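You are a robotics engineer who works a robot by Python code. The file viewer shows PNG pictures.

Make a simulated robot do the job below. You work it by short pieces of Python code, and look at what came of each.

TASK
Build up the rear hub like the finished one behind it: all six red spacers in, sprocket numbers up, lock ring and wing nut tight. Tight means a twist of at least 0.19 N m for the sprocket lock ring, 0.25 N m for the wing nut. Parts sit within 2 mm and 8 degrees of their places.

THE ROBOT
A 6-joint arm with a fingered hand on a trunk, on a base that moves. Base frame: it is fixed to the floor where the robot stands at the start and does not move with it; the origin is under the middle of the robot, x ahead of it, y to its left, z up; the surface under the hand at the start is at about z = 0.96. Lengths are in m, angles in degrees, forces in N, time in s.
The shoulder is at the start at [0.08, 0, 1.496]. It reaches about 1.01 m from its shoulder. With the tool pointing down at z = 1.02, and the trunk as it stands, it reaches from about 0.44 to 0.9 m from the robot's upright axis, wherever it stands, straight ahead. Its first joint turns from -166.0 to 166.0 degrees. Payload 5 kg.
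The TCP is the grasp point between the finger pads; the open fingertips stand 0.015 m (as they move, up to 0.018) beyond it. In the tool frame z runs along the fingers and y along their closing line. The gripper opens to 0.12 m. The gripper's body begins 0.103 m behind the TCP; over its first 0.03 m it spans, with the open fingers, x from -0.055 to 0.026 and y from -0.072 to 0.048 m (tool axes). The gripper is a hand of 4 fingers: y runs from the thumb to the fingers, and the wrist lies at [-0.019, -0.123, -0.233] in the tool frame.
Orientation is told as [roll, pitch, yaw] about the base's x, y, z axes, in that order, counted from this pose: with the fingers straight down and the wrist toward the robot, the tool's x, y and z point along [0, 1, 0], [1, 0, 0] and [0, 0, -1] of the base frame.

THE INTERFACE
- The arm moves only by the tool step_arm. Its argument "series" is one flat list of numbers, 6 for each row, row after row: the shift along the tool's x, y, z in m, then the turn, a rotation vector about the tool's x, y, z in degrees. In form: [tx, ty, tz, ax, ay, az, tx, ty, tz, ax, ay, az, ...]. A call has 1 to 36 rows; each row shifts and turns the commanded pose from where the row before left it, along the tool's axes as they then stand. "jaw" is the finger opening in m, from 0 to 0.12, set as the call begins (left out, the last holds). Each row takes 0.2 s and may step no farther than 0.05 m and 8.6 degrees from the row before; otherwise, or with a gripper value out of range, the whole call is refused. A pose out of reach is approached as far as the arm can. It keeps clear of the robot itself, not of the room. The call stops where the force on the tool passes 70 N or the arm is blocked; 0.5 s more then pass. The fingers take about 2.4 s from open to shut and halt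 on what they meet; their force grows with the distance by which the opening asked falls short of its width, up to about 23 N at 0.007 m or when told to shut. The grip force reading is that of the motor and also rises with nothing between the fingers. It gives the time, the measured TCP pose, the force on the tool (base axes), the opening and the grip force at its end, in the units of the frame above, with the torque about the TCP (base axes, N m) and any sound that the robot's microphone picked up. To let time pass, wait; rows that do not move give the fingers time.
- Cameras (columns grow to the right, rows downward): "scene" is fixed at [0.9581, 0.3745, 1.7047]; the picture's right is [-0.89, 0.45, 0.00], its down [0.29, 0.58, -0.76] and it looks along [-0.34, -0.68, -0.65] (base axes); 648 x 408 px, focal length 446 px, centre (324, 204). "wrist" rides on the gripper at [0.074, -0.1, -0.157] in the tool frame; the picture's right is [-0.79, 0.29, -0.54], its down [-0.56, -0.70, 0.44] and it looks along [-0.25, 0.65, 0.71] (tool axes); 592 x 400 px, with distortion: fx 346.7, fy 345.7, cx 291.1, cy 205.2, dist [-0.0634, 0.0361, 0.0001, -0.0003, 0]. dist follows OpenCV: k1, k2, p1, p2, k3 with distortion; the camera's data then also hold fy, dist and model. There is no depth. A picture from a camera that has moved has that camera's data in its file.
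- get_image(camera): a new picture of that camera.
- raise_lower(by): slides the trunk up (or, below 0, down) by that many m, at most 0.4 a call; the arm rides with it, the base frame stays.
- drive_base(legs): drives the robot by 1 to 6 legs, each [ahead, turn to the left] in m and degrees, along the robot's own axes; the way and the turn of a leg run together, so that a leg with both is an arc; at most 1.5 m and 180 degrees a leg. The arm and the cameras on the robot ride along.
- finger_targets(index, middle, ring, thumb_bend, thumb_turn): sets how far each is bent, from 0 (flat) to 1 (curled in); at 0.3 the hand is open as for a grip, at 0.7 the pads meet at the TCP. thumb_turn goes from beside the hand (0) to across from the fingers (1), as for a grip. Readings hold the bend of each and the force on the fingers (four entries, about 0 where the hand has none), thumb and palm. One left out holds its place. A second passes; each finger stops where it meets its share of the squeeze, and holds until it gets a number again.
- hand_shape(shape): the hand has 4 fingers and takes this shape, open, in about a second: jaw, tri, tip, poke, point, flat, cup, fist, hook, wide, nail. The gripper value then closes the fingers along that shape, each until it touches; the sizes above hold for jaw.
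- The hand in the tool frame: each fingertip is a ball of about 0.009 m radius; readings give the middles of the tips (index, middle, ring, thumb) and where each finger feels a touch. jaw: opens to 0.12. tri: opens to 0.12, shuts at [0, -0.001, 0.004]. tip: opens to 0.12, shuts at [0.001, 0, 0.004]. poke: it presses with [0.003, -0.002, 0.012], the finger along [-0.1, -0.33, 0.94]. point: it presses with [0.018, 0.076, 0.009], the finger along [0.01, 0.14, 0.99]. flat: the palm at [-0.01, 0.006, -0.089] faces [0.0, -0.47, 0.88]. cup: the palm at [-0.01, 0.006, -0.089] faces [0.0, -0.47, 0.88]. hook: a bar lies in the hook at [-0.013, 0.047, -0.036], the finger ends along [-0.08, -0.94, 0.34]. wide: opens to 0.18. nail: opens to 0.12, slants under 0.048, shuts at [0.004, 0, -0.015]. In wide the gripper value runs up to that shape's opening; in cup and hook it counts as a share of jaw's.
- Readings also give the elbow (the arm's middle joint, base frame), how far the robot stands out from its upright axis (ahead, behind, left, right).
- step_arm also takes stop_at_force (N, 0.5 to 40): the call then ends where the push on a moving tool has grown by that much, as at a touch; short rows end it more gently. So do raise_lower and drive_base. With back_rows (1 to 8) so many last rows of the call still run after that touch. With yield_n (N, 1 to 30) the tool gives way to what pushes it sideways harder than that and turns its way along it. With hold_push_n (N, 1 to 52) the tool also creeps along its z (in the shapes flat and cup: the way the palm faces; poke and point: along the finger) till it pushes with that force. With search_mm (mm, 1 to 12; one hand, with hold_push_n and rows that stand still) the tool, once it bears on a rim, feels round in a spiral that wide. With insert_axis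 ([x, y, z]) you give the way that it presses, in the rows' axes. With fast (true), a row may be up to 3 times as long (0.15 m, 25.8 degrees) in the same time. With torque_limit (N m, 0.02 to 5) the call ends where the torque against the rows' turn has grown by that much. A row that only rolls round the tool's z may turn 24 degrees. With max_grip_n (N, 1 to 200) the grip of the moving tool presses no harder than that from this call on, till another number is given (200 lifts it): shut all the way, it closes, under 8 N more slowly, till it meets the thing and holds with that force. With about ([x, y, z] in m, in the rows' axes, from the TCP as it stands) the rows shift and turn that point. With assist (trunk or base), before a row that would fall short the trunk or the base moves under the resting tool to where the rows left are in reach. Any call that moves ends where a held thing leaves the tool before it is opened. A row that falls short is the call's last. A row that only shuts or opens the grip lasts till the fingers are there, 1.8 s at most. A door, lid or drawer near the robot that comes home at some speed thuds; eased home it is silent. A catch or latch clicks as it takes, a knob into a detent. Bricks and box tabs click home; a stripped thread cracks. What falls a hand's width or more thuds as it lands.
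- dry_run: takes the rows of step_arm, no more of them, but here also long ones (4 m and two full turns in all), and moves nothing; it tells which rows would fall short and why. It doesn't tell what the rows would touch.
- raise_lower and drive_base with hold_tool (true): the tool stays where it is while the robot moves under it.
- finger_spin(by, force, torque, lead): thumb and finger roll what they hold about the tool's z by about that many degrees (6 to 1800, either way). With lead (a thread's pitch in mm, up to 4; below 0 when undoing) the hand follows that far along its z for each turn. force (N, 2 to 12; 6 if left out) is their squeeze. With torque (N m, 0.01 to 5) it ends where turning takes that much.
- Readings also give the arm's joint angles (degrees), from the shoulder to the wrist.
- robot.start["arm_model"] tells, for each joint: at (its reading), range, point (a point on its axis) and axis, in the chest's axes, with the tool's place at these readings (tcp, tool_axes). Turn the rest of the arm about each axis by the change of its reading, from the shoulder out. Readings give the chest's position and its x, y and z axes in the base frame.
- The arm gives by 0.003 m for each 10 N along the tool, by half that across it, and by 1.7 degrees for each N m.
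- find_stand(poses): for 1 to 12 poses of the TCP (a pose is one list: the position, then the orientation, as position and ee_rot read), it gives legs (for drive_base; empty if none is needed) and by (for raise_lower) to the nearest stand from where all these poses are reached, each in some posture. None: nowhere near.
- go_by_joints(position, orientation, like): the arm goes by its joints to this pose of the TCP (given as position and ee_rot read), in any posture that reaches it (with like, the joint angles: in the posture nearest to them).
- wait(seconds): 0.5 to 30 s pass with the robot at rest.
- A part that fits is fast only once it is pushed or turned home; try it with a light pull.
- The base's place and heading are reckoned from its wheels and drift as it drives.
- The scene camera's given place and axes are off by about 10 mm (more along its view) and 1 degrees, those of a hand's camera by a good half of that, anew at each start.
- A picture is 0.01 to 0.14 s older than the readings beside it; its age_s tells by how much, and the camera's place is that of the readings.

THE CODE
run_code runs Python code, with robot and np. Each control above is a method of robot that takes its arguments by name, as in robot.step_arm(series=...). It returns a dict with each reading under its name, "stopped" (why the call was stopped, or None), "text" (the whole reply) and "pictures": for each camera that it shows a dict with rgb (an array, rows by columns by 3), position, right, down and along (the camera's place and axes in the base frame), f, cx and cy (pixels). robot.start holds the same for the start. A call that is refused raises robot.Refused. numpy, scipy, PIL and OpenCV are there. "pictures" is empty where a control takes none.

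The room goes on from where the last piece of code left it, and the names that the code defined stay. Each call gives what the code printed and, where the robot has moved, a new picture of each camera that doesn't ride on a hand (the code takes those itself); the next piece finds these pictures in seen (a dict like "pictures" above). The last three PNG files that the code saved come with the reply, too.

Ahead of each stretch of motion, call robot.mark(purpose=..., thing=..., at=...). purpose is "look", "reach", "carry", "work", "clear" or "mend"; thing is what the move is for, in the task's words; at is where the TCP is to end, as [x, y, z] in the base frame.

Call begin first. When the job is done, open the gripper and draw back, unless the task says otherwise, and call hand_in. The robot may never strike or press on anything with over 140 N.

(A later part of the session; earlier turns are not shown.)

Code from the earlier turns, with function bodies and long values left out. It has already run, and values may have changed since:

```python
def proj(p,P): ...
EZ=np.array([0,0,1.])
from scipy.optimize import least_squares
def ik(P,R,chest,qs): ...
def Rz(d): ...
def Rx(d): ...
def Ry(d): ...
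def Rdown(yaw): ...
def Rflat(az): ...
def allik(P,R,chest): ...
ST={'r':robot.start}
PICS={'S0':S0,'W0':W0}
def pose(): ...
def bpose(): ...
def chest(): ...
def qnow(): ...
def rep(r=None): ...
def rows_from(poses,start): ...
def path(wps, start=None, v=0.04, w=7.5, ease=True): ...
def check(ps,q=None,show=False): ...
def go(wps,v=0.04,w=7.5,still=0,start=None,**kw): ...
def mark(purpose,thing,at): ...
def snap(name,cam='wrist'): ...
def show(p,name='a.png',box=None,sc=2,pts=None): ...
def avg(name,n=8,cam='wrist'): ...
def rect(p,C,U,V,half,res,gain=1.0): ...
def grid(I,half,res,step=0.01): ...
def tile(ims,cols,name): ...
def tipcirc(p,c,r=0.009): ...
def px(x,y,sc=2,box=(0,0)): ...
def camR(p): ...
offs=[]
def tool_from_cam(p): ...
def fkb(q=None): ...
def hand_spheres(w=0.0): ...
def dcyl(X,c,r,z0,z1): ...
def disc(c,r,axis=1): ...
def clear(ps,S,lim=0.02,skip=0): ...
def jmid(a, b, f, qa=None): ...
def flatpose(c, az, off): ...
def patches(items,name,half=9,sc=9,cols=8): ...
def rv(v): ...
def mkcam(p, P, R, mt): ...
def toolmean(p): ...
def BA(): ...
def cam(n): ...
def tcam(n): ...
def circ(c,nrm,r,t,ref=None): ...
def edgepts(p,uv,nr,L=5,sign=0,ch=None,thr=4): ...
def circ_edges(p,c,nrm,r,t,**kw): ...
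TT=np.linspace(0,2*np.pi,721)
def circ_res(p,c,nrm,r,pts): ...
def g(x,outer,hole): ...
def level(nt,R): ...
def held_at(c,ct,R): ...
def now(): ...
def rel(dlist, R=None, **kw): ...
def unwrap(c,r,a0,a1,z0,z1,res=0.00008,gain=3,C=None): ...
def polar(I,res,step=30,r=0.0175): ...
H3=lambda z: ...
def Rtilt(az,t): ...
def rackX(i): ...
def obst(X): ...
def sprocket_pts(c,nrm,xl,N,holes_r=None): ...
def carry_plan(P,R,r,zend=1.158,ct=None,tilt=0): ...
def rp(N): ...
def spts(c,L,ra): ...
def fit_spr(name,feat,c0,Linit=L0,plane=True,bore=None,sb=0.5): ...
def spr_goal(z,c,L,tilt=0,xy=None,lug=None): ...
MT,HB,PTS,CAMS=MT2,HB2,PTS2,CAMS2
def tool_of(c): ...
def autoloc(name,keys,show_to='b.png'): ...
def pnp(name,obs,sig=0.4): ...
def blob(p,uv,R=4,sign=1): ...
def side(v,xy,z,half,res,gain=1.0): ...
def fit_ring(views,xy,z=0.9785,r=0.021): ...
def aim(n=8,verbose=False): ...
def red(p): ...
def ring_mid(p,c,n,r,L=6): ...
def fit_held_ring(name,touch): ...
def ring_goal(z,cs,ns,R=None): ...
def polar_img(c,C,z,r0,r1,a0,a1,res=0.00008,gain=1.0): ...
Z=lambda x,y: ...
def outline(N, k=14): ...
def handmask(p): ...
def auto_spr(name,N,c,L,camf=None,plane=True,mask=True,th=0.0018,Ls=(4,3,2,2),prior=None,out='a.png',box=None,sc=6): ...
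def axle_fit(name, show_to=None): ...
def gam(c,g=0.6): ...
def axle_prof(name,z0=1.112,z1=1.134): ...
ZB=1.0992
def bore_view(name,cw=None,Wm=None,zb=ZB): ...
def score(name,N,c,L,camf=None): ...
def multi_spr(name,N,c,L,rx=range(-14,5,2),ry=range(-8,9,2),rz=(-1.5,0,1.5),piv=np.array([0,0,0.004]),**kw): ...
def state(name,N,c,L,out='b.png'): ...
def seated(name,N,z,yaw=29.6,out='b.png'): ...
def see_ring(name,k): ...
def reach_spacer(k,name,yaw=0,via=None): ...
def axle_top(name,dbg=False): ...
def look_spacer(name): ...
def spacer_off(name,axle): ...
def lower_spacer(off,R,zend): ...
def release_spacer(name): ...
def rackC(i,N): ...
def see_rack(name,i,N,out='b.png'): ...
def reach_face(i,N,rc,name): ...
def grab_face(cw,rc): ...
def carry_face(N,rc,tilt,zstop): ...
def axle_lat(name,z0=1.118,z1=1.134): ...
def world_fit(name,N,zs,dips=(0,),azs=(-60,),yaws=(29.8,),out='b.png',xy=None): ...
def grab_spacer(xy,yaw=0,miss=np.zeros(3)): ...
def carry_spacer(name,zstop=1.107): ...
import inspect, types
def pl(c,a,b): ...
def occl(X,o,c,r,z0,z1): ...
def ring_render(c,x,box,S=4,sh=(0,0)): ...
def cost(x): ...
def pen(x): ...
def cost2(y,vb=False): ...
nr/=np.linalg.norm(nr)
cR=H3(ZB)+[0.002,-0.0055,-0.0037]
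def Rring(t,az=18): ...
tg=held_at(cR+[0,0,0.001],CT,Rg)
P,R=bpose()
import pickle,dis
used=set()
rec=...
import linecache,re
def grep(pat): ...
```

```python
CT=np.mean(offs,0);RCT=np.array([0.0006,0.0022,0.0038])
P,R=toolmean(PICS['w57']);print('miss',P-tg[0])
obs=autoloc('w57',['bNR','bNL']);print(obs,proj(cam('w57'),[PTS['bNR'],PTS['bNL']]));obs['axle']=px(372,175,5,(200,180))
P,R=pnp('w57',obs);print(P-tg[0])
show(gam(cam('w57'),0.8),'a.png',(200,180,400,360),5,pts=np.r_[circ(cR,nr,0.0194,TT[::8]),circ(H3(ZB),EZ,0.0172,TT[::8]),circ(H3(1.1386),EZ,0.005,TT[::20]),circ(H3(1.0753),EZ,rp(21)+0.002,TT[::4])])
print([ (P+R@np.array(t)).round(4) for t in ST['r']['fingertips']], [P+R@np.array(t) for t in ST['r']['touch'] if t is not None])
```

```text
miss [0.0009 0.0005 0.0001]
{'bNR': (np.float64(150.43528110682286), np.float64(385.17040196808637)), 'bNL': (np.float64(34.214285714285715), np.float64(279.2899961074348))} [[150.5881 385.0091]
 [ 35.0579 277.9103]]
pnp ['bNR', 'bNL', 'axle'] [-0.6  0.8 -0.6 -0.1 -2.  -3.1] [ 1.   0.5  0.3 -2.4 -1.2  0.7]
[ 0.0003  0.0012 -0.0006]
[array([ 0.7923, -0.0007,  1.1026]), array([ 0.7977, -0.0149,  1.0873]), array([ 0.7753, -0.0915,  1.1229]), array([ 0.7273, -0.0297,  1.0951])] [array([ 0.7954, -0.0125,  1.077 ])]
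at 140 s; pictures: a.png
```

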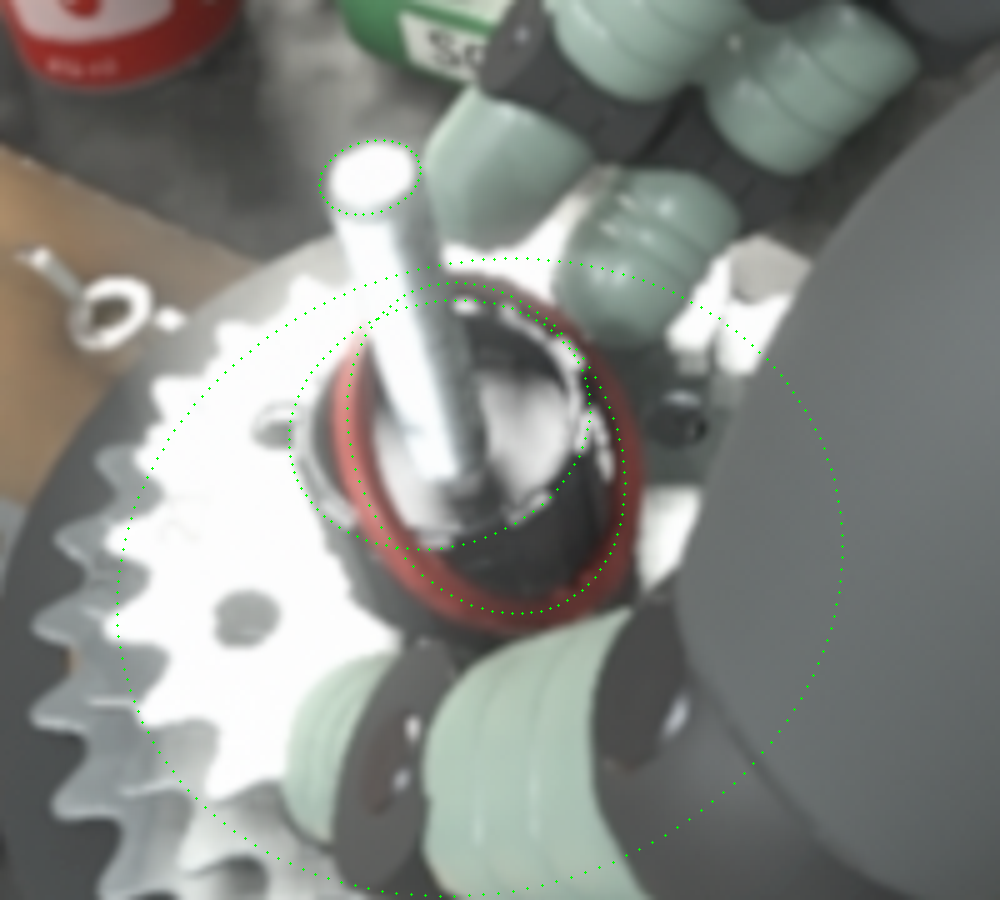

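```python
mark('mend','red spacer',P+nr*0.0015)
r=rep(robot.step_arm(series=[0,0,-0.0017,0,0,0]+[0.]*18,jaw=0.0,max_grip_n=8));print(r['fingertips'],r.get('touch'))
p=avg('w58',6);s=avg('S14',6,'scene')
show(gam(cam('w58'),0.8),'a.png',(200,180,400,360),5)
show(gam(cam('S14'),0.8),'b.png',(240,154,340,244),9)
```

```text
t 141.2 P [ 0.7635 -0.0238  1.1003] rpy [44.8 -0.4 17.8] F [2.9 0.4 4.1] T [ 0.043 -0.123  0.   ] w 0.0298 gf 2.7 ff [0.1, 5.3, 0.0, 0.1, 0.0, 0.0] q [32.3, 19.5, 0.0, 88.0, 57.6, -102.1, -18.4] stop None 
[[0.0113, 0.0285, 0.0051], [-0.0108, 0.0233, 0.0059], [-0.0324, -0.0086, -0.067], [0.0, -0.0275, 0.0042]] [None, [-0.0154, 0.0186, 0.0142], None, None]
at 141 s; pictures: scene, a.png, b.png
```

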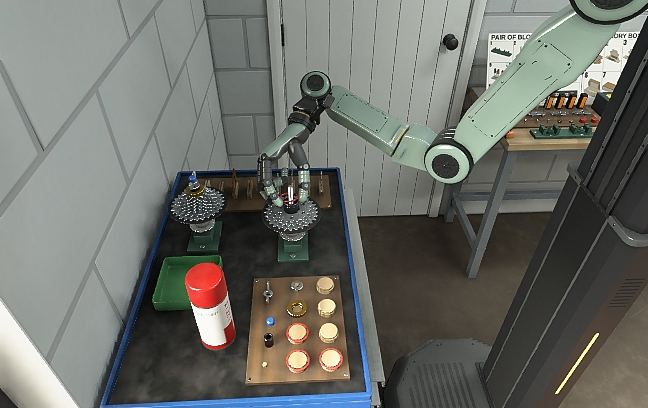

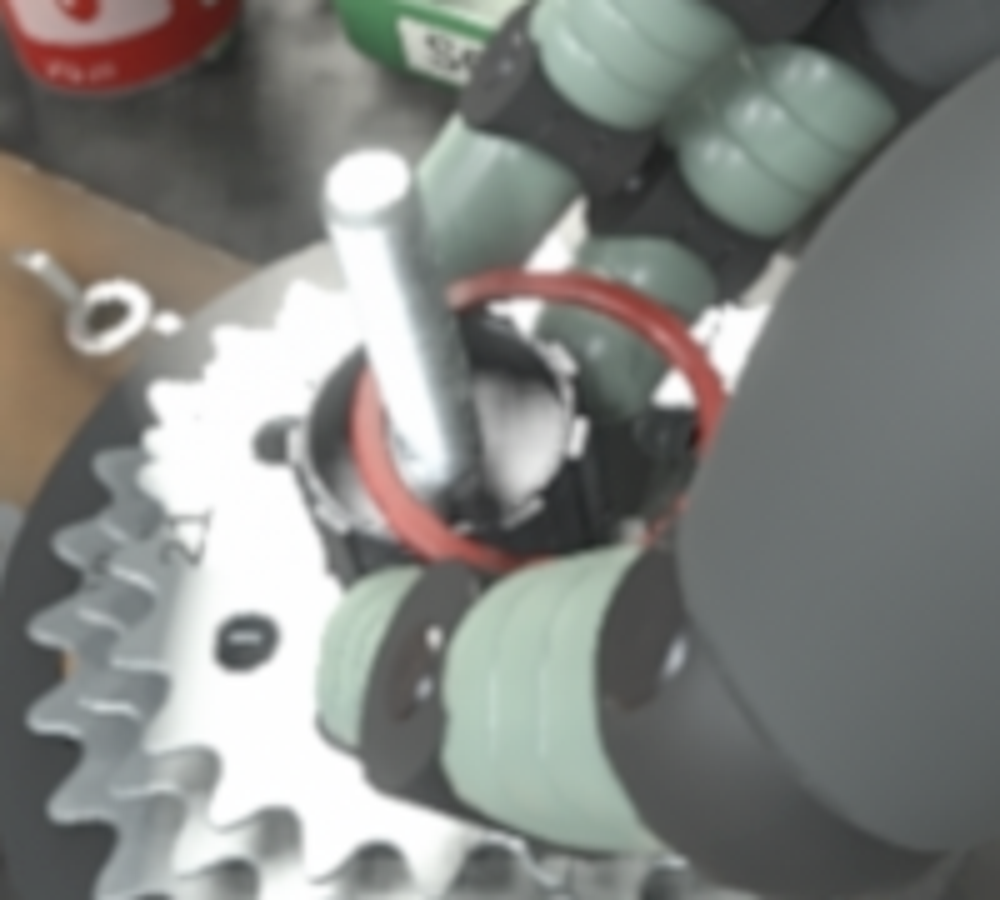

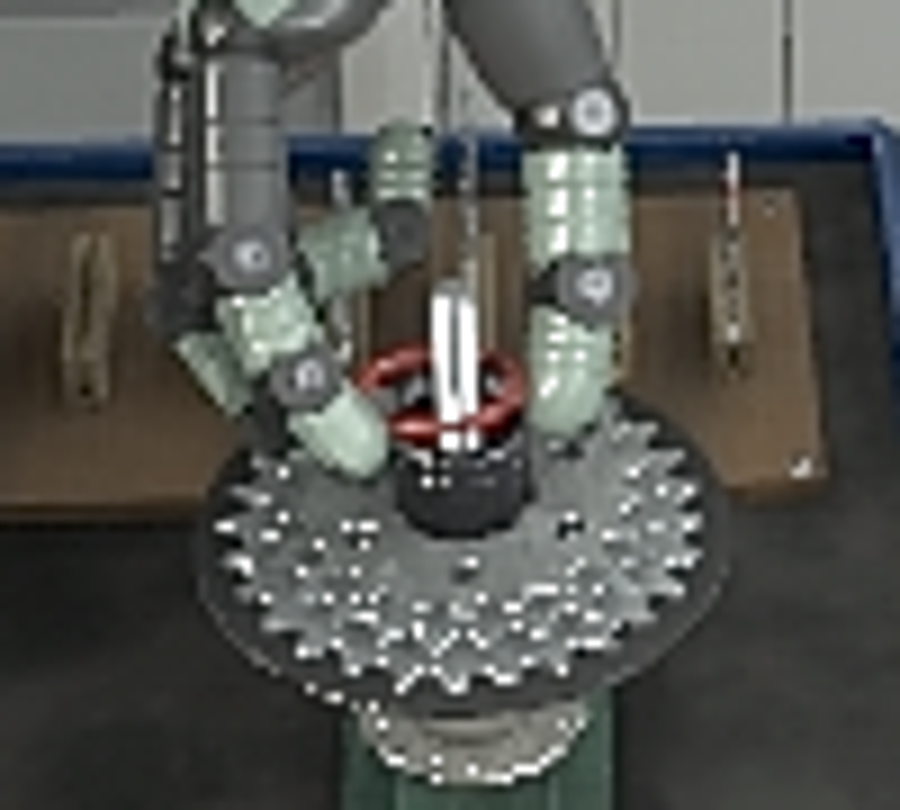

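```python
g_=robot.get_image(camera='wrist');print(g_.keys());print(g_['text'][:1500])
p=avg('w59',6);s=avg('S15',8,'scene')
obs=autoloc('w59',['bNR']);obs['axle']=px(367,185,5,(200,180))
P,R=pnp('w59',obs)
show(gam(cam('w59'),0.8),'a.png',(220,190,380,340),6,pts=np.r_[circ(H3(ZB),EZ,0.0172,TT[::8]),circ(H3(1.1386),EZ,0.005,TT[::20])])
show(gam(cam('S15'),0.8),'b.png',(260,170,320,225),15)
```

```text
dict_keys(['stopped', 'text', 'taken', 'pictures'])
taken
pnp ['bNR', 'axle'] [-0.2  0.6 -0.6 -0.8 -1.7 -0.6] [ 1.1 -0.4 -0.9  0.4]
at 141 s; pictures: a.png, b.png
```

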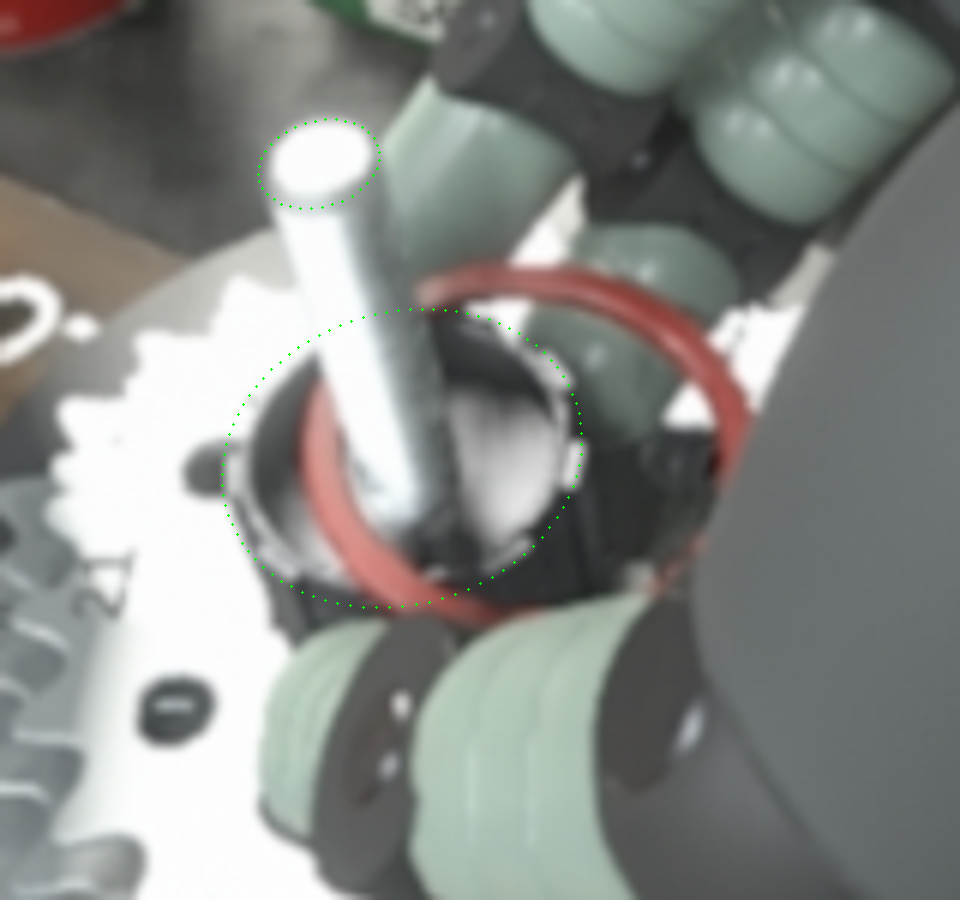

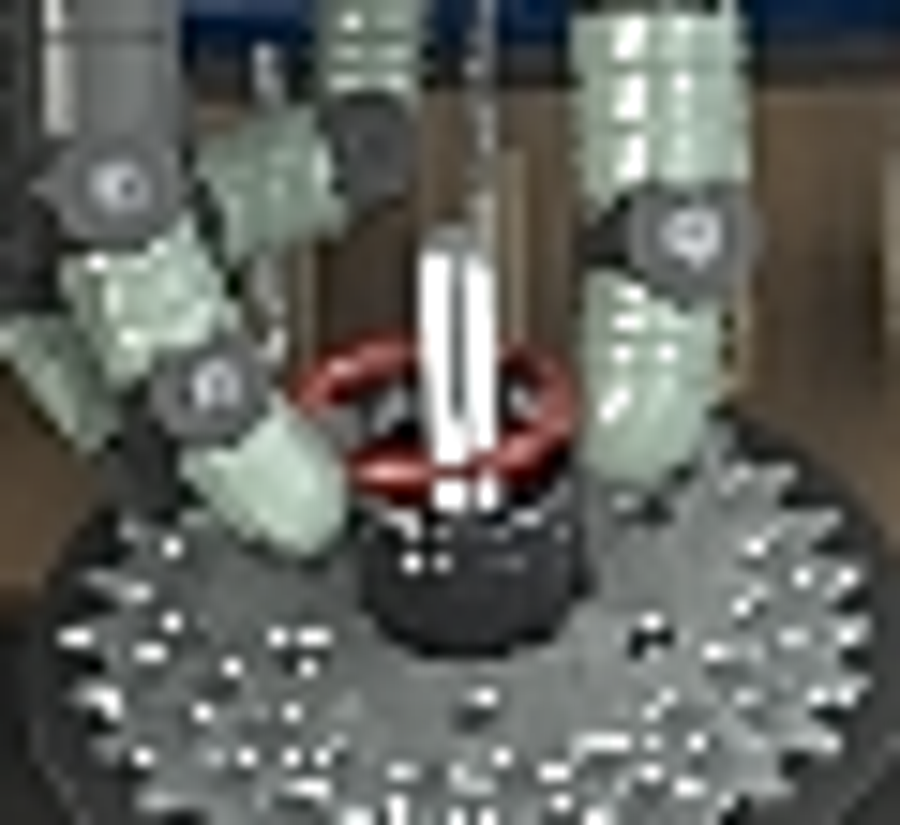

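```python
cw=cam('w59');cs=cam('S15')
ow=np.array([px(x,y,6,(220,190)) for x,y in [(430,293),(480,281),(530,278),(590,291),(650,322),(700,365),(728,410),(322,400),(320,450),(332,500),(355,548),(395,588),(445,608),(490,620),(670,580)]])
os_=np.array([px(x,y,15,(260,170)) for x,y in [(312,398),(345,370),(395,354),(510,358),(548,378),(562,410),(548,443),(515,465),(420,477),(375,474)]])-[0.4,-0.1]
f=lambda x:np.r_[circ_res(cw,x[:3],[x[3],x[4],1],0.0194,ow)/0.5,circ_res(cs,x[:3],[x[3],x[4],1],0.0194,os_)/0.4]
s=least_squares(f,[0.765,-0.024,1.101,0,0],x_scale=[.001]*3+[.02]*2,loss='soft_l1');x=s.x
print((x[:3]-H3(ZB))*1000,np.degrees(np.arctan(x[3:])),s.fun.round(1))
cR=x[:3];nr=np.array([x[3],x[4],1]);nr/=np.linalg.norm(nr)
show(gam(cw,0.8),'a.png',(220,190,380,340),6,pts=np.r_[circ(cR,nr,0.0194,TT[::8])])
print([ ((P+R@np.array(t)-H3(ZB))*1000).round(1) for t in ST['r']['fingertips']]);print(ST['r'].keys());print(ST['r']['text'])
```

```text
[ 6.3996 -9.9862  0.0479] [ 3.7027 -9.872 ] [-0.4  0.  -0.2  0.5  1.1 -0.1 -1.4 -0.7  0.9  1.3 -0.5 -1.4  0.4  0.6  0.2  0.7 -0.2 -0.2  0.2  0.1 -0.5 -1.4 -1.4  0.6  0.9]
[array([25.3, 11.4,  4.7]), array([ 25. ,  -4.6, -11.5]), array([ 14.8, -77.9,  24.9]), array([-25.4, -14. ,  -3.1])]
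dict_keys(['stopped', 'text', 'clock', 'position', 'ee_rot', 'ft_force', 'mean force', 'ft_torque', 'width', 'gripper_force', 'shape', 'bend', 'finger forces', 'fingertips', 'touch', 'joint angles', 'elbow', "joints allow a turn about the tool's z of", 'trunk travel left (down, up)', 'robot x, y, heading', 'stands out', 'chest position', 'chest axes', 'pictures'])
clock: 141.2
position: [0.6895, -0.3287, 1.1003]
ee_rot: [44.8, -0.4, -5.9]
ft_force: [2.8, -0.8, 4.1]
mean force: [1.14, -0.08, 2.46]
ft_torque: [-0.01, -0.13, 0.0]
width: 0.0298
gripper_force: 2.7
shape: tri
bend: [0.56, 0.6, 0.95, 0.6, 1.0]
finger forces: [0.1, 5.3, 0.0, 0.1, 0.0, 0.0]
fingertips: [[0.0113, 0.0285, 0.0051], [-0.0108, 0.0233, 0.0059], [-0.0324, -0.0086, -0.067], [0.0, -0.0275, 0.0042]]
touch: [-, [-0.0154, 0.0186, 0.0142], -, -]
joint angles: [32.3, 19.5, 0.0, 88.0, 57.6, -102.1, -18.4]
elbow: [0.3571, -0.2163, 1.1837]
joints allow a turn about the tool's z of: [60.0, -50.0]
trunk travel left (down, up): [-0.835, 0.005]
robot x, y, heading: [0.1881, -0.0406, -23.7]
stands out: [0.652, 0.296, 0.338, 0.338]
chest position: [0.1898, -0.0399, 1.5568]
chest axes: [[0.9161, -0.4009, 0.0], [0.4009, 0.9161, -0.0001], [0.0, 0.0001, 1.0]]
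at 141 s; pictures: a.png
```

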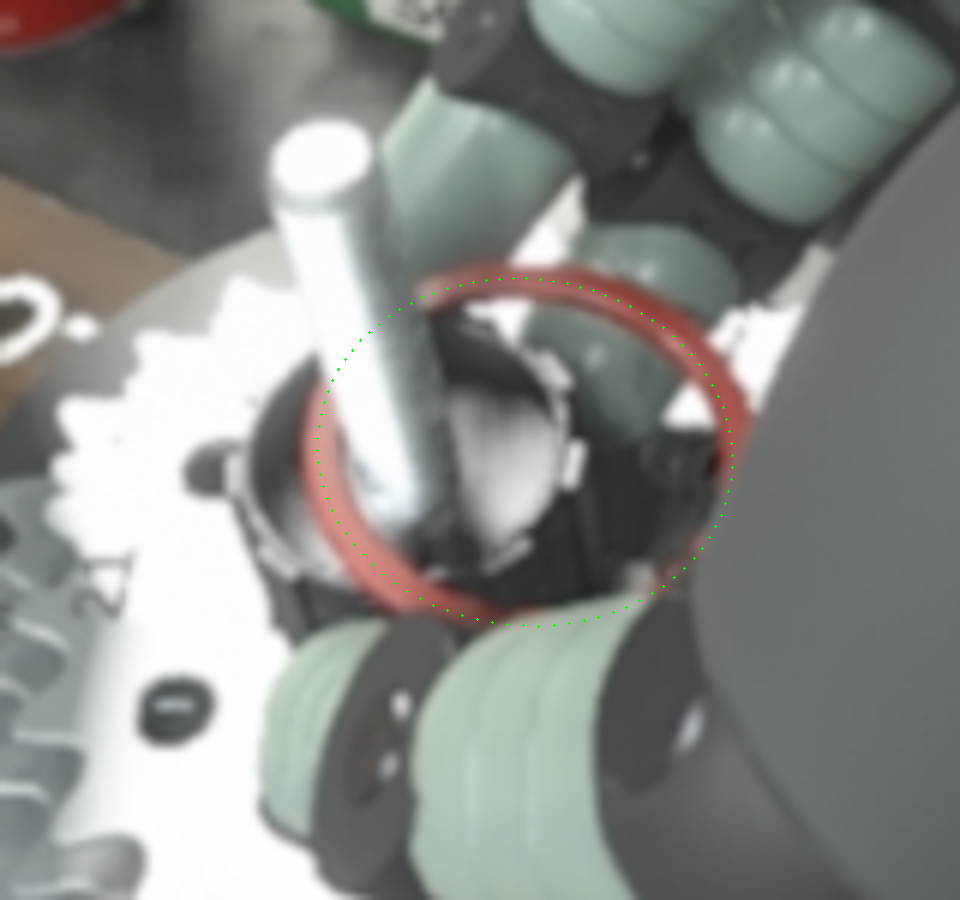

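```python
def Rpinch(az_axis,t):
    ax=np.array([np.cos(np.radians(az_axis)),np.sin(np.radians(az_axis)),0]);return rv(ax*np.radians(t))@Rdown(az_axis+11)
PC=np.array([-0.0054,0.0003,0.0048])
A0=aim(verbose=True)
phi=-60;cP=H3(ZB)+[0.0058*np.cos(np.radians(phi)),0.0058*np.sin(np.radians(phi)),-0.003]
for t in (46,40,35):
    tg=held_at(cP,PC,Rpinch(phi+90,t));print(t,tg[1]@np.array([-0.011,0.056,0])/0.057)
    ps=path([tg],A0,v=0.01,w=7);check(ps);clear(ps,hand_spheres(0.056),0.03)
    e=held_at(H3(ZB+0.008),PC,Rpinch(phi+90,t-47));check(path([e],tg,v=0.01,w=7),ik(*tg,chest(),qnow())[0])
```

```text
aim-reading [-0.65 -0.33 -0.38  1.46  7.07  2.93] rms 0.47205665173308187
46 [ 0.8678  0.4994 -0.0014]
rows 5 margin [132.  87.  62. 101.   4. 135.] err 0.0 maxstep [1. 2. 4. 2. 2. 5.] end [  31.   28.   71.   63. -111.  -37.]
clear {'hub': (0.0055, 0)}
rows 8 margin [134.  80.  34. 103.   5. 126.] err 0.0 maxstep [2. 2. 7. 5. 2. 2.] end [  19.   14.  113.   32. -104.  -46.]
40 [ 0.8678  0.4993 -0.0013]
rows 5 margin [132.  87.  61. 104.   5. 135.] err 0.0 maxstep [1. 2. 3. 1. 2. 5.] end [  30.   26.   78.   60. -110.  -37.]
clear {'hub': (0.0055, 0)}
rows 8 margin [135.  78.  30. 106.   5. 124.] err 0.0 maxstep [3. 2. 7. 6. 2. 2.] end [  17.   12.  117.   27. -101.  -48.]
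35 [ 0.8679  0.4992 -0.0011]
rows 5 margin [132.  87.  60. 106.   5. 134.] err 0.0 maxstep [1. 1. 1. 0. 2. 5.] end [  29.   25.   83.   57. -110.  -38.]
clear {'hub': (0.0056, 0)}
rows 8 margin [136.  76.  28. 109.   6. 122.] err 0.0 maxstep [3. 2. 6. 6. 3. 2.] end [ 15.  10. 119.  23. -99. -50.]
at 141 s; pictures: scene
```

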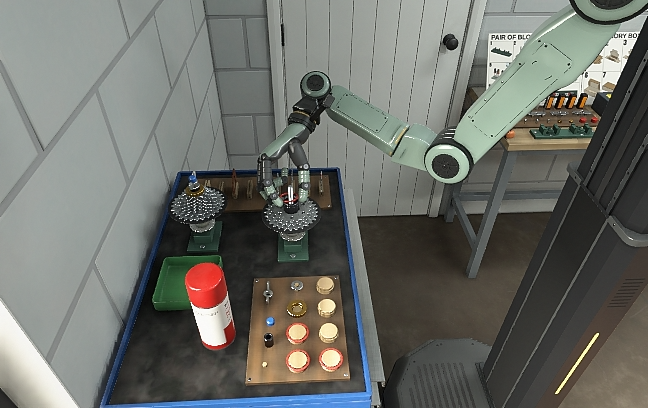

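```python
tg=held_at(cP,PC,Rpinch(phi+90,44))
ps=[(A0[0]+[0,0,0.001*k],A0[1]) for k in (1,2,2.5)];ps+=path([tg],ps[-1],v=0.008,w=6)
mark('mend','red spacer',tg[0])
r=rep(robot.step_arm(series=rows_from(ps,A0)+[0.]*6,jaw=0.056));print(r['fingertips'],r['touch'],r['bend'])
p=avg('w60',6);s=avg('S16',8,'scene');P,R=toolmean(p);print('miss',P-tg[0])
show(gam(cam('w60'),0.8),'a.png',(210,180,390,350),5.5)
show(gam(cam('S16'),0.8),'b.png',(260,170,320,225),15)
show(p,'c.png',None,2)
```

```text
t 144.6 P [ 0.7631 -0.0196  1.1034] rpy [43.6 -7.6 37.9] F [-0.3 -0.1 -1.3] T [0.009 0.004 0.02 ] w 0.056 gf 0.0 ff [0.0, 0.1, 0.0, 0.0, 0.1, 0.1] q [30.3, 27.8, 0.0, 73.0, 62.4, -110.4, -37.0] stop None 
Traceback (most recent call last):
  File "code105", line 5, in <module>
    r=rep(robot.step_arm(series=rows_from(ps,A0)+[0.]*6,jaw=0.056));print(r['fingertips'],r['touch'],r['bend'])
                                                                                          ~^^^^^^^^^
KeyError: 'touch'
at 145 s; pictures: scene
```

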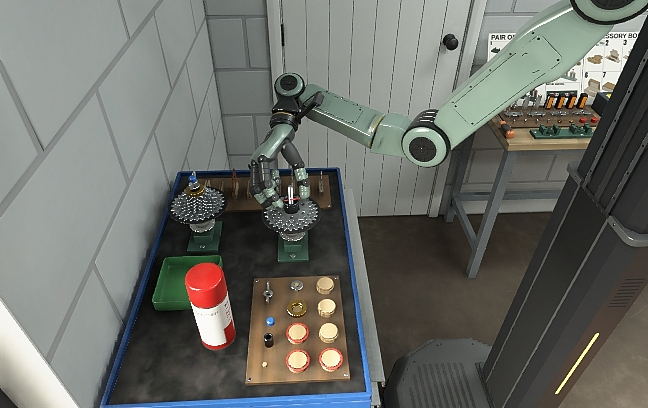

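```python
print(r['fingertips'],r['bend'])
p=avg('w60',6);s=avg('S16',8,'scene');P,R=toolmean(p);print('miss',P-tg[0])
show(gam(cam('w60'),0.8),'a.png',(210,180,390,350),5.5,pts=np.r_[circ(H3(ZB),EZ,0.0172,TT[::8]),circ(H3(1.1386),EZ,0.005,TT[::20])])
show(gam(cam('S16'),0.8),'b.png',(260,170,320,225),15)
show(cam('w60'),'c.png',None,2,pts=[PTS[k] for k in PTS])
```

```text
[[0.0114, 0.0358, 0.0051], [-0.0105, 0.0378, 0.0047], [-0.0324, -0.0086, -0.067], [-0.0004, -0.0381, 0.0037]] [0.51, 0.51, 0.95, 0.51, 1.0]
miss [0.0002 0.0005 0.0006]
at 145 s; pictures: a.png, b.png, c.png
```

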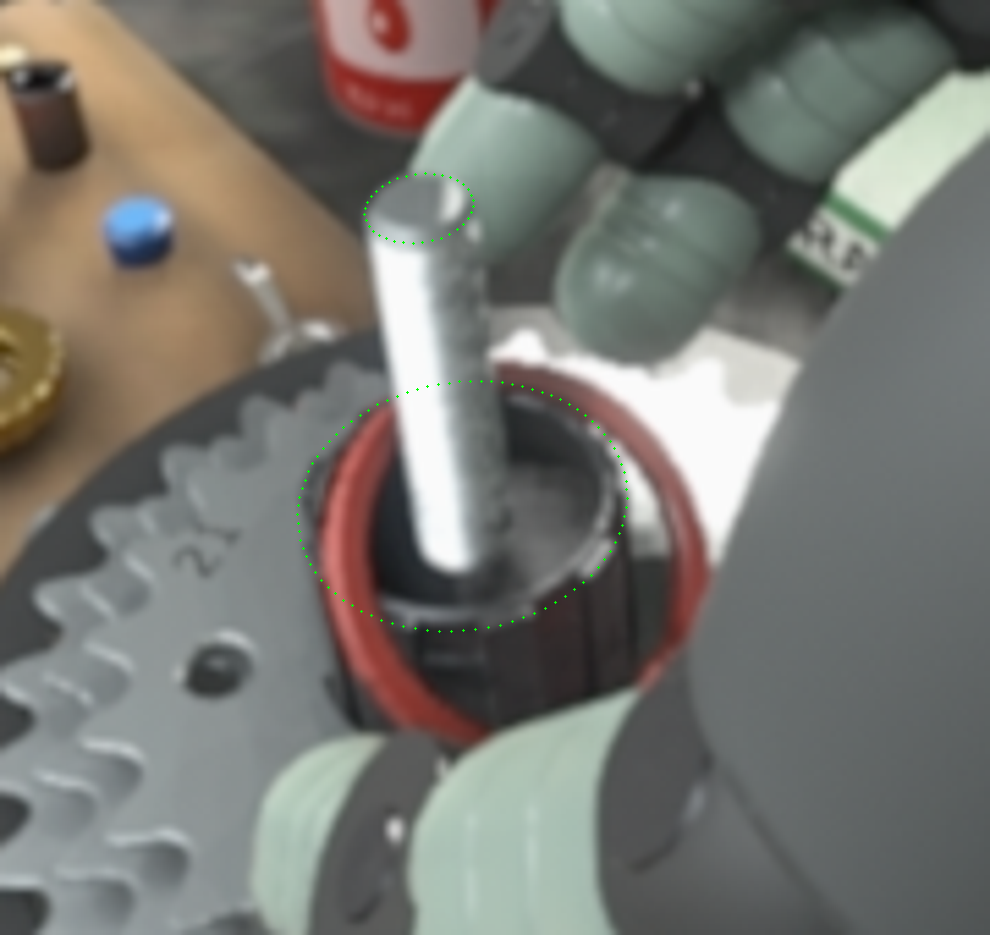

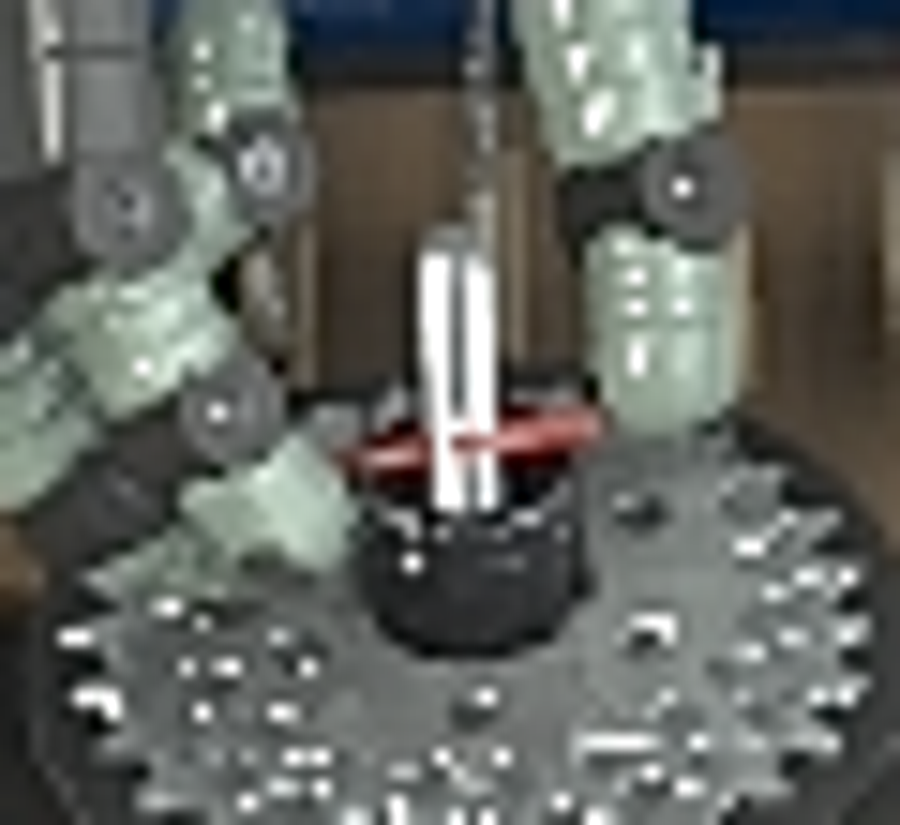

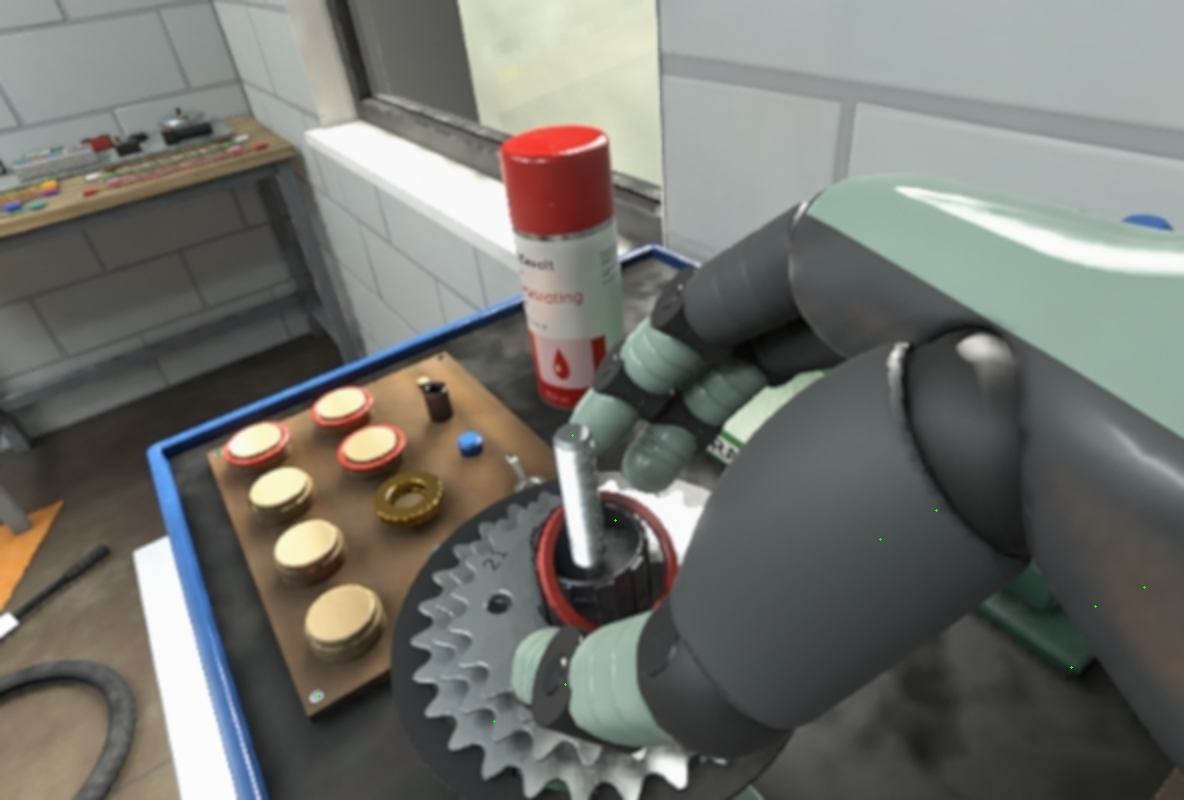

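```python
obs=autoloc('w60',['bNR']);obs['axle']=px(417,209,5.5,(210,180));P,R=pnp('w60',obs)
cw=cam('w60');cs=cam('S16')
ow=np.array([px(x,y,5.5,(210,180)) for x,y in [(510,373),(560,386),(610,418),(655,468),(683,525),(692,580),(683,632),(655,675),(385,425),(358,480),(345,540),(352,600),(378,660),(415,706),(455,730)]])
os_=np.array([px(x,y,15,(260,170)) for x,y in [(370,456),(410,450),(470,441),(520,432),(570,427)]])-[0.4,-0.1]
def f(x):
    d=np.array(pen(x))*1000
    return np.r_[circ_res(cw,x[:3],[x[3],x[4],1],0.0194,ow)/0.5,circ_res(cs,x[:3],[x[3],x[4],1],0.0194,os_)/0.5,d[:2]/0.7,np.minimum(d[2:],0)/0.7]
s=least_squares(f,[0.7625,-0.020,1.096,0.2,-1],x_scale=[.001]*3+[.02]*2,loss='soft_l1',diff_step=1e-4);x=s.x
print((x[:3]-H3(ZB))*1000,np.degrees(np.arctan(np.hypot(*x[3:5]))),np.degrees(np.arctan2(x[4],x[3])),s.fun.round(1))
cR=x[:3];nr=np.array([x[3],x[4],1]);nr/=np.linalg.norm(nr)
print('in tool',R.T@(cR-P),R.T@nr)
show(gam(cw,0.8),'a.png',(210,180,390,350),5.5,pts=np.r_[circ(cR,nr,0.0194,TT[::8])])
show(gam(cs,0.8),'b.png',(260,170,320,225),15,pts=np.r_[circ(cR,nr,0.0194,TT[::8])])
```

```text
pnp ['bNR', 'axle'] [ 0.5  0.2 -0.3 -0.8 -1.8 -0.7] [ 1.9 -0.  -0.6 -0.1]
[ 2.3184 -7.8046 -3.4575] 39.0241922715958 -77.60127947193776 [-0.5  0.1  0.9  0.5 -0.6 -1.1 -0.3  2.8 -0.4  1.2  0.4  0.1 -0.2 -0.9  0.1  0.  -0.  -0.1 -0.  -0.5 -1.2 -0.2  0.  -0.4]
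in tool [-0.007  -0.003   0.0037] [ 0.1416 -0.165  -0.9761]
at 145 s; pictures: a.png, b.png
```

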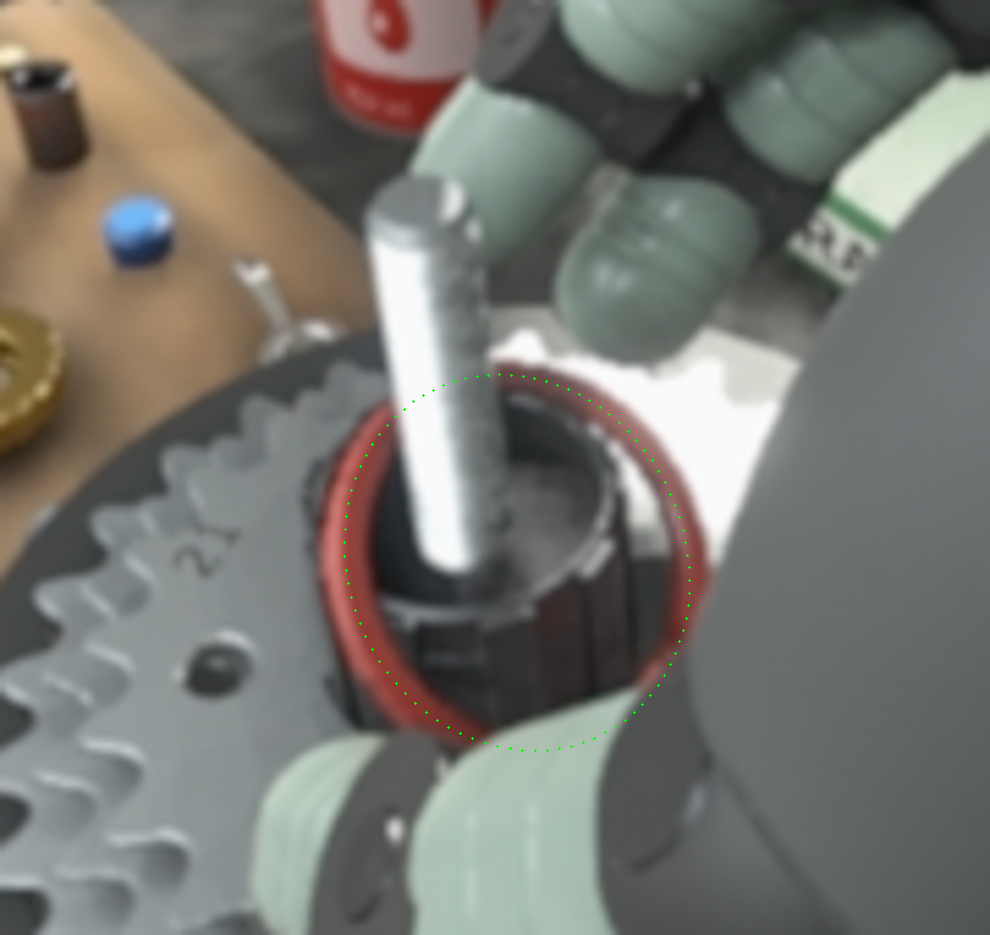

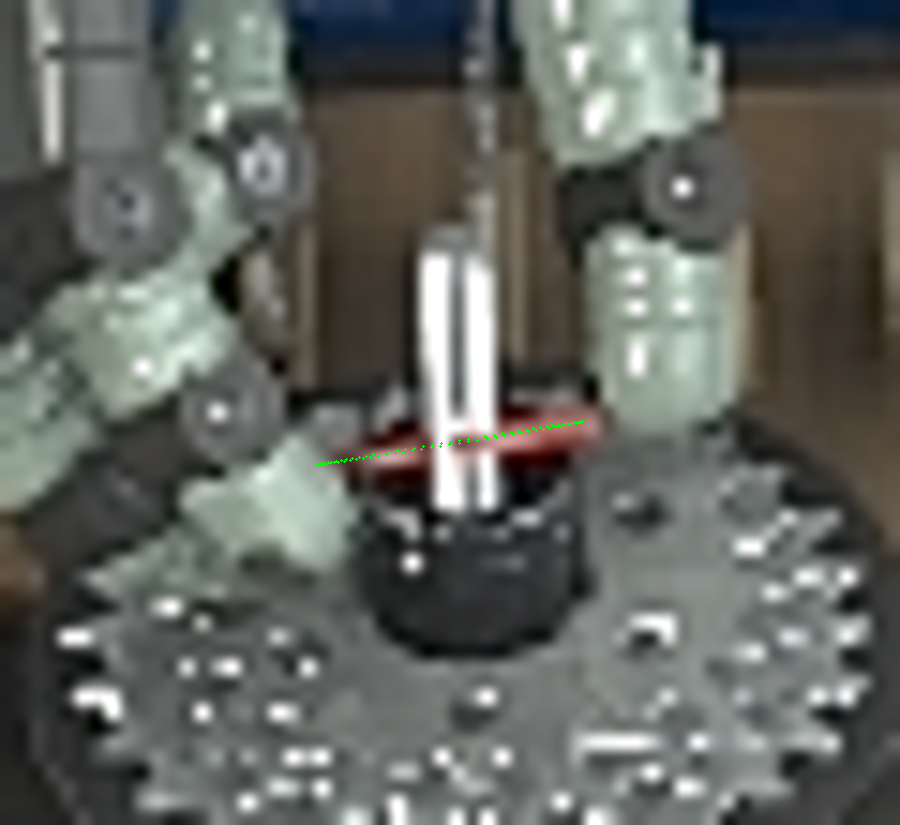

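```python
A0=aim();PC=np.array([-0.0054,0.0,0.0047])
tg=held_at(cR-[0.0004,0.0004,0.0002],PC,Rpinch(12.4,39))
mark('mend','red spacer',tg[0])
r=go([tg],v=0.008,w=5,start=A0,still=1)
p=avg('w61',6)
c=cam('w61');show(gam(c,0.8),'a.png',(210,180,390,350),5.5,pts=np.r_[circ(cR,nr,0.0194,TT[::8]),circ(H3(1.1386),EZ,0.005,TT[::20])])
P,R=toolmean(p);print('in tool',R.T@(cR-P),R.T@nr)
```

```text
rows 5 margin [132.  83.  55. 102.   6. 137.] err 0.0 maxstep [1. 3. 5. 1. 3. 3.] end [  32.   17.   92.   58. -100.  -26.]
t 146.1 P [ 0.7613 -0.0207  1.1011] rpy [38.7 -6.7 21.1] F [ 0.8 -0.4 -0.1] T [0.027 0.012 0.03 ] w 0.056 gf 0.0 ff [0.0, 0.0, 0.0, 0.0, 0.0, 0.1] q [32.2, 17.4, 0.0, 92.1, 58.2, -100.4, -25.5] stop None 
in tool [-0.005   0.0003  0.0036] [ 0.0017 -0.0043 -1.    ]
at 146 s; pictures: scene, a.png
```

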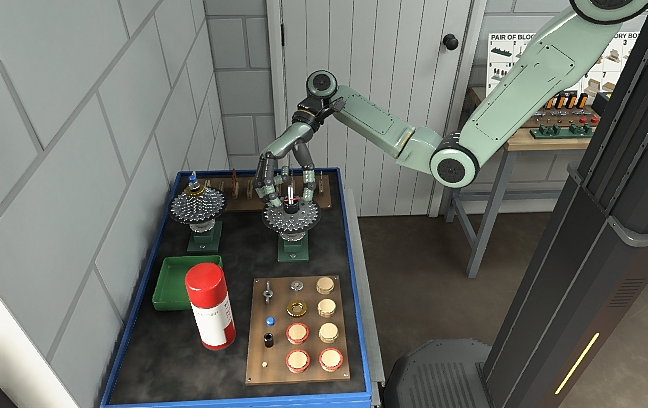

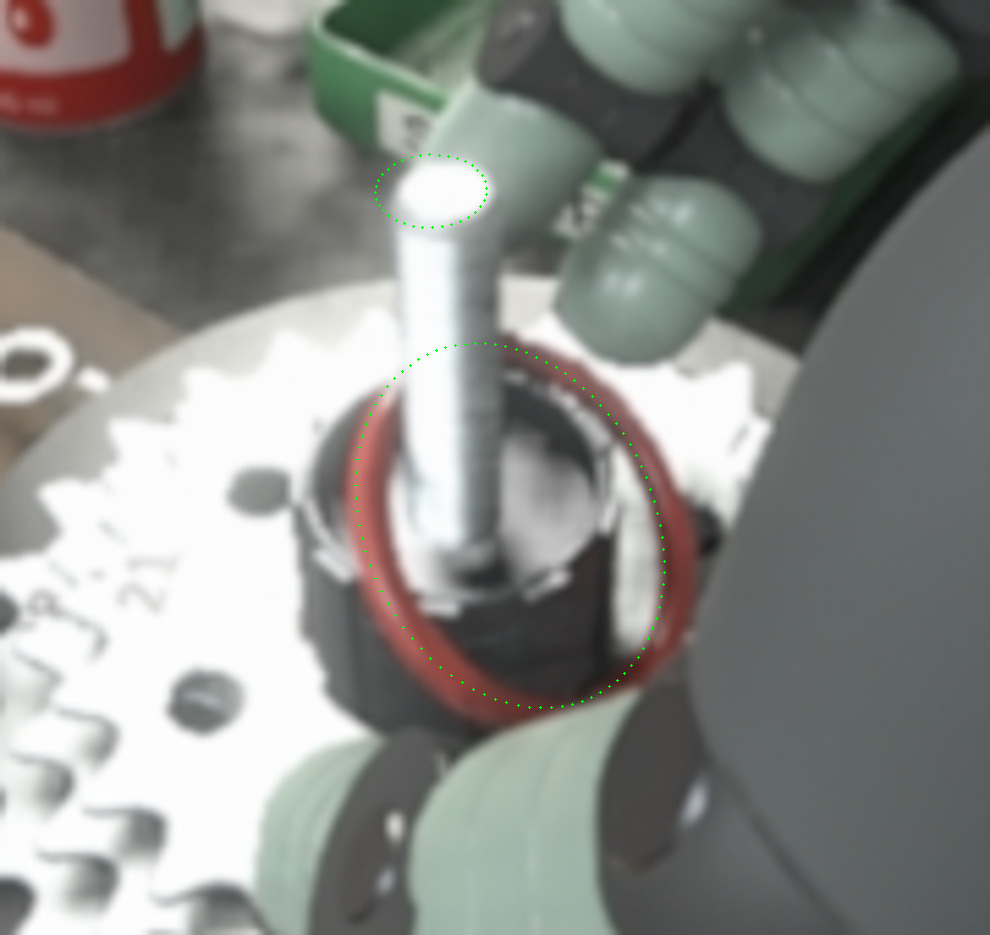

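```python
obs=autoloc('w61',['bNR']);obs['axle']=px(445,190,5.5,(210,180));P,R=pnp('w61',obs)
c2=cam('w61')
o2=np.array([px(x,y,5.5,(210,180)) for x,y in [(515,344),(565,366),(615,410),(655,468),(678,535),(680,590),(667,645),(640,678),(383,420),(367,480),(372,545),(395,612),(435,670),(480,706),(530,714)]])
def f(x):
    d=np.array(pen(x))*1000
    return np.r_[circ_res(cw,x[:3],[x[3],x[4],1],0.0194,ow)/0.7,circ_res(c2,x[:3],[x[3],x[4],1],0.0194,o2)/0.5,circ_res(cs,x[:3],[x[3],x[4],1],0.0194,os_)/0.5,d[:2]/1.0,np.minimum(d[2:],0)/1.0]
s=least_squares(f,x,x_scale=[.001]*3+[.02]*2,loss='soft_l1',diff_step=1e-4);x=s.x
print((x[:3]-H3(ZB))*1000,np.degrees(np.arctan(np.hypot(*x[3:5]))),np.degrees(np.arctan2(x[4],x[3])),s.fun.round(1))
cR=x[:3];nr=np.array([x[3],x[4],1]);nr/=np.linalg.norm(nr)
print('in tool',R.T@(cR-P),R.T@nr)
show(gam(c2,0.8),'a.png',(210,180,390,350),5.5,pts=np.r_[circ(cR,nr,0.0194,TT[::8]),circ(H3(ZB),EZ,0.0172,TT[::8]),P+np.array(ST['r']['fingertips'])@R.T])
```

```text
pnp ['bNR', 'axle'] [-0.   1.4 -0.6 -0.1 -1.6 -1. ] [ 0.8 -0.8 -0.9  0.5]
[ 2.1056 -8.2131 -3.4969] 38.82194507675499 -80.37770991771625 [-1.  -0.2  0.7  0.8  0.3  0.   0.6  2.9 -1.   0.6  0.5  0.7  0.9  0.5  1.3 -1.7 -0.3  0.8  0.3 -0.6 -0.9 -1.7 -0.1  0.5  0.2  0.2 -0.8 -2.1 -3.2  0.  -0.5
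 -0.4 -0.2  0.1 -0.2 -0.9 -0.1  0.  -0.6]
in tool [-0.0059 -0.0004  0.0021] [ 0.0107 -0.0317 -0.9994]
at 146 s; pictures: a.png
```

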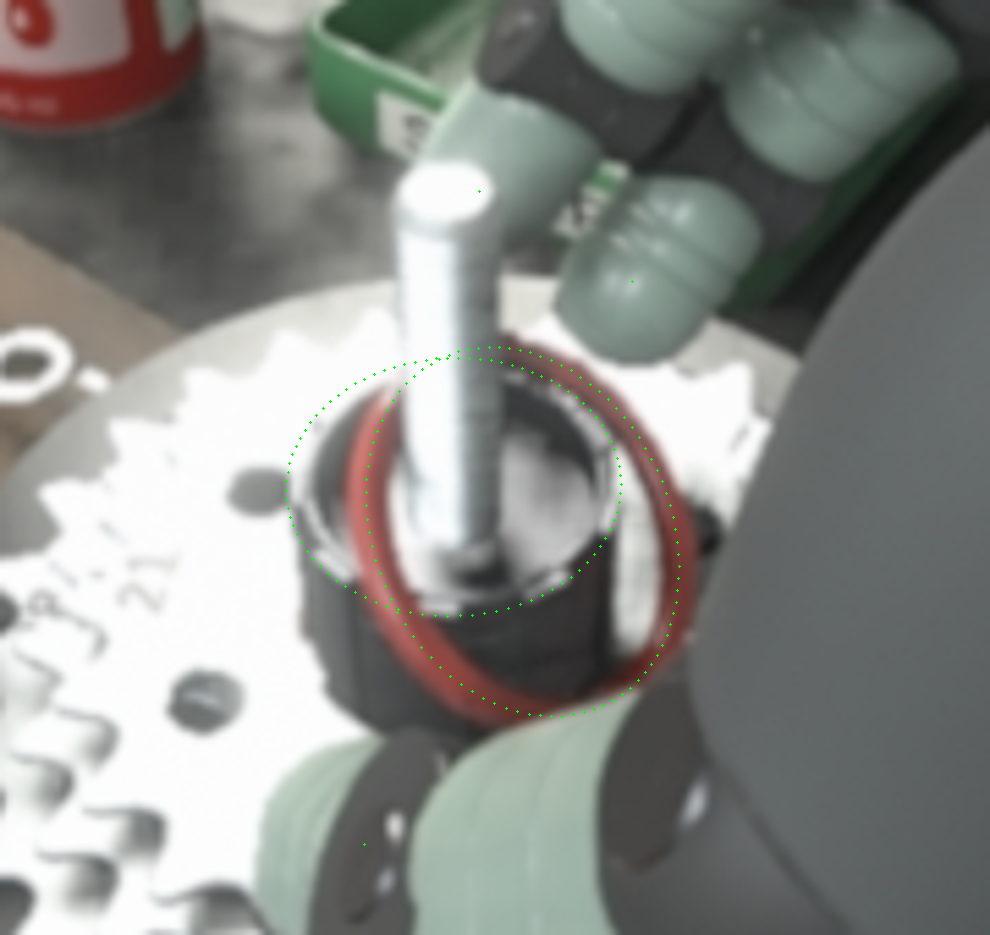

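```python
mark('mend','red spacer',P-R[:,2]*0.003)
r=rep(robot.step_arm(series=[-0.0003,-0.0003,-0.0018,0,0,0, 0,0,-0.0012,0,0,0]+[0.]*6))
p=avg('w62',6);c=tcam('w62')
show(gam(c,0.8),'a.png',(210,180,390,350),5.5,pts=np.r_[circ(PC,R.T@nr,0.0194,TT[::8])])
P,R=toolmean(p);print('in tool',R.T@(cR-P),R.T@nr)
```

```text
t 147.2 P [ 0.7616 -0.024   1.1042] rpy [38.7 -6.5 21.1] F [ 0.1 -0.3 -0.2] T [-0.04   0.015  0.03 ] w 0.056 gf 0.0 ff [0.0, 0.0, 0.1, 0.0, 0.0, 0.0] q [32.5, 17.7, 0.0, 91.9, 58.3, -100.8, -25.6] stop None 
in tool [-0.0047  0.0009  0.007 ] [ 0.0119 -0.0347 -0.9993]
at 147 s; pictures: scene, a.png
```

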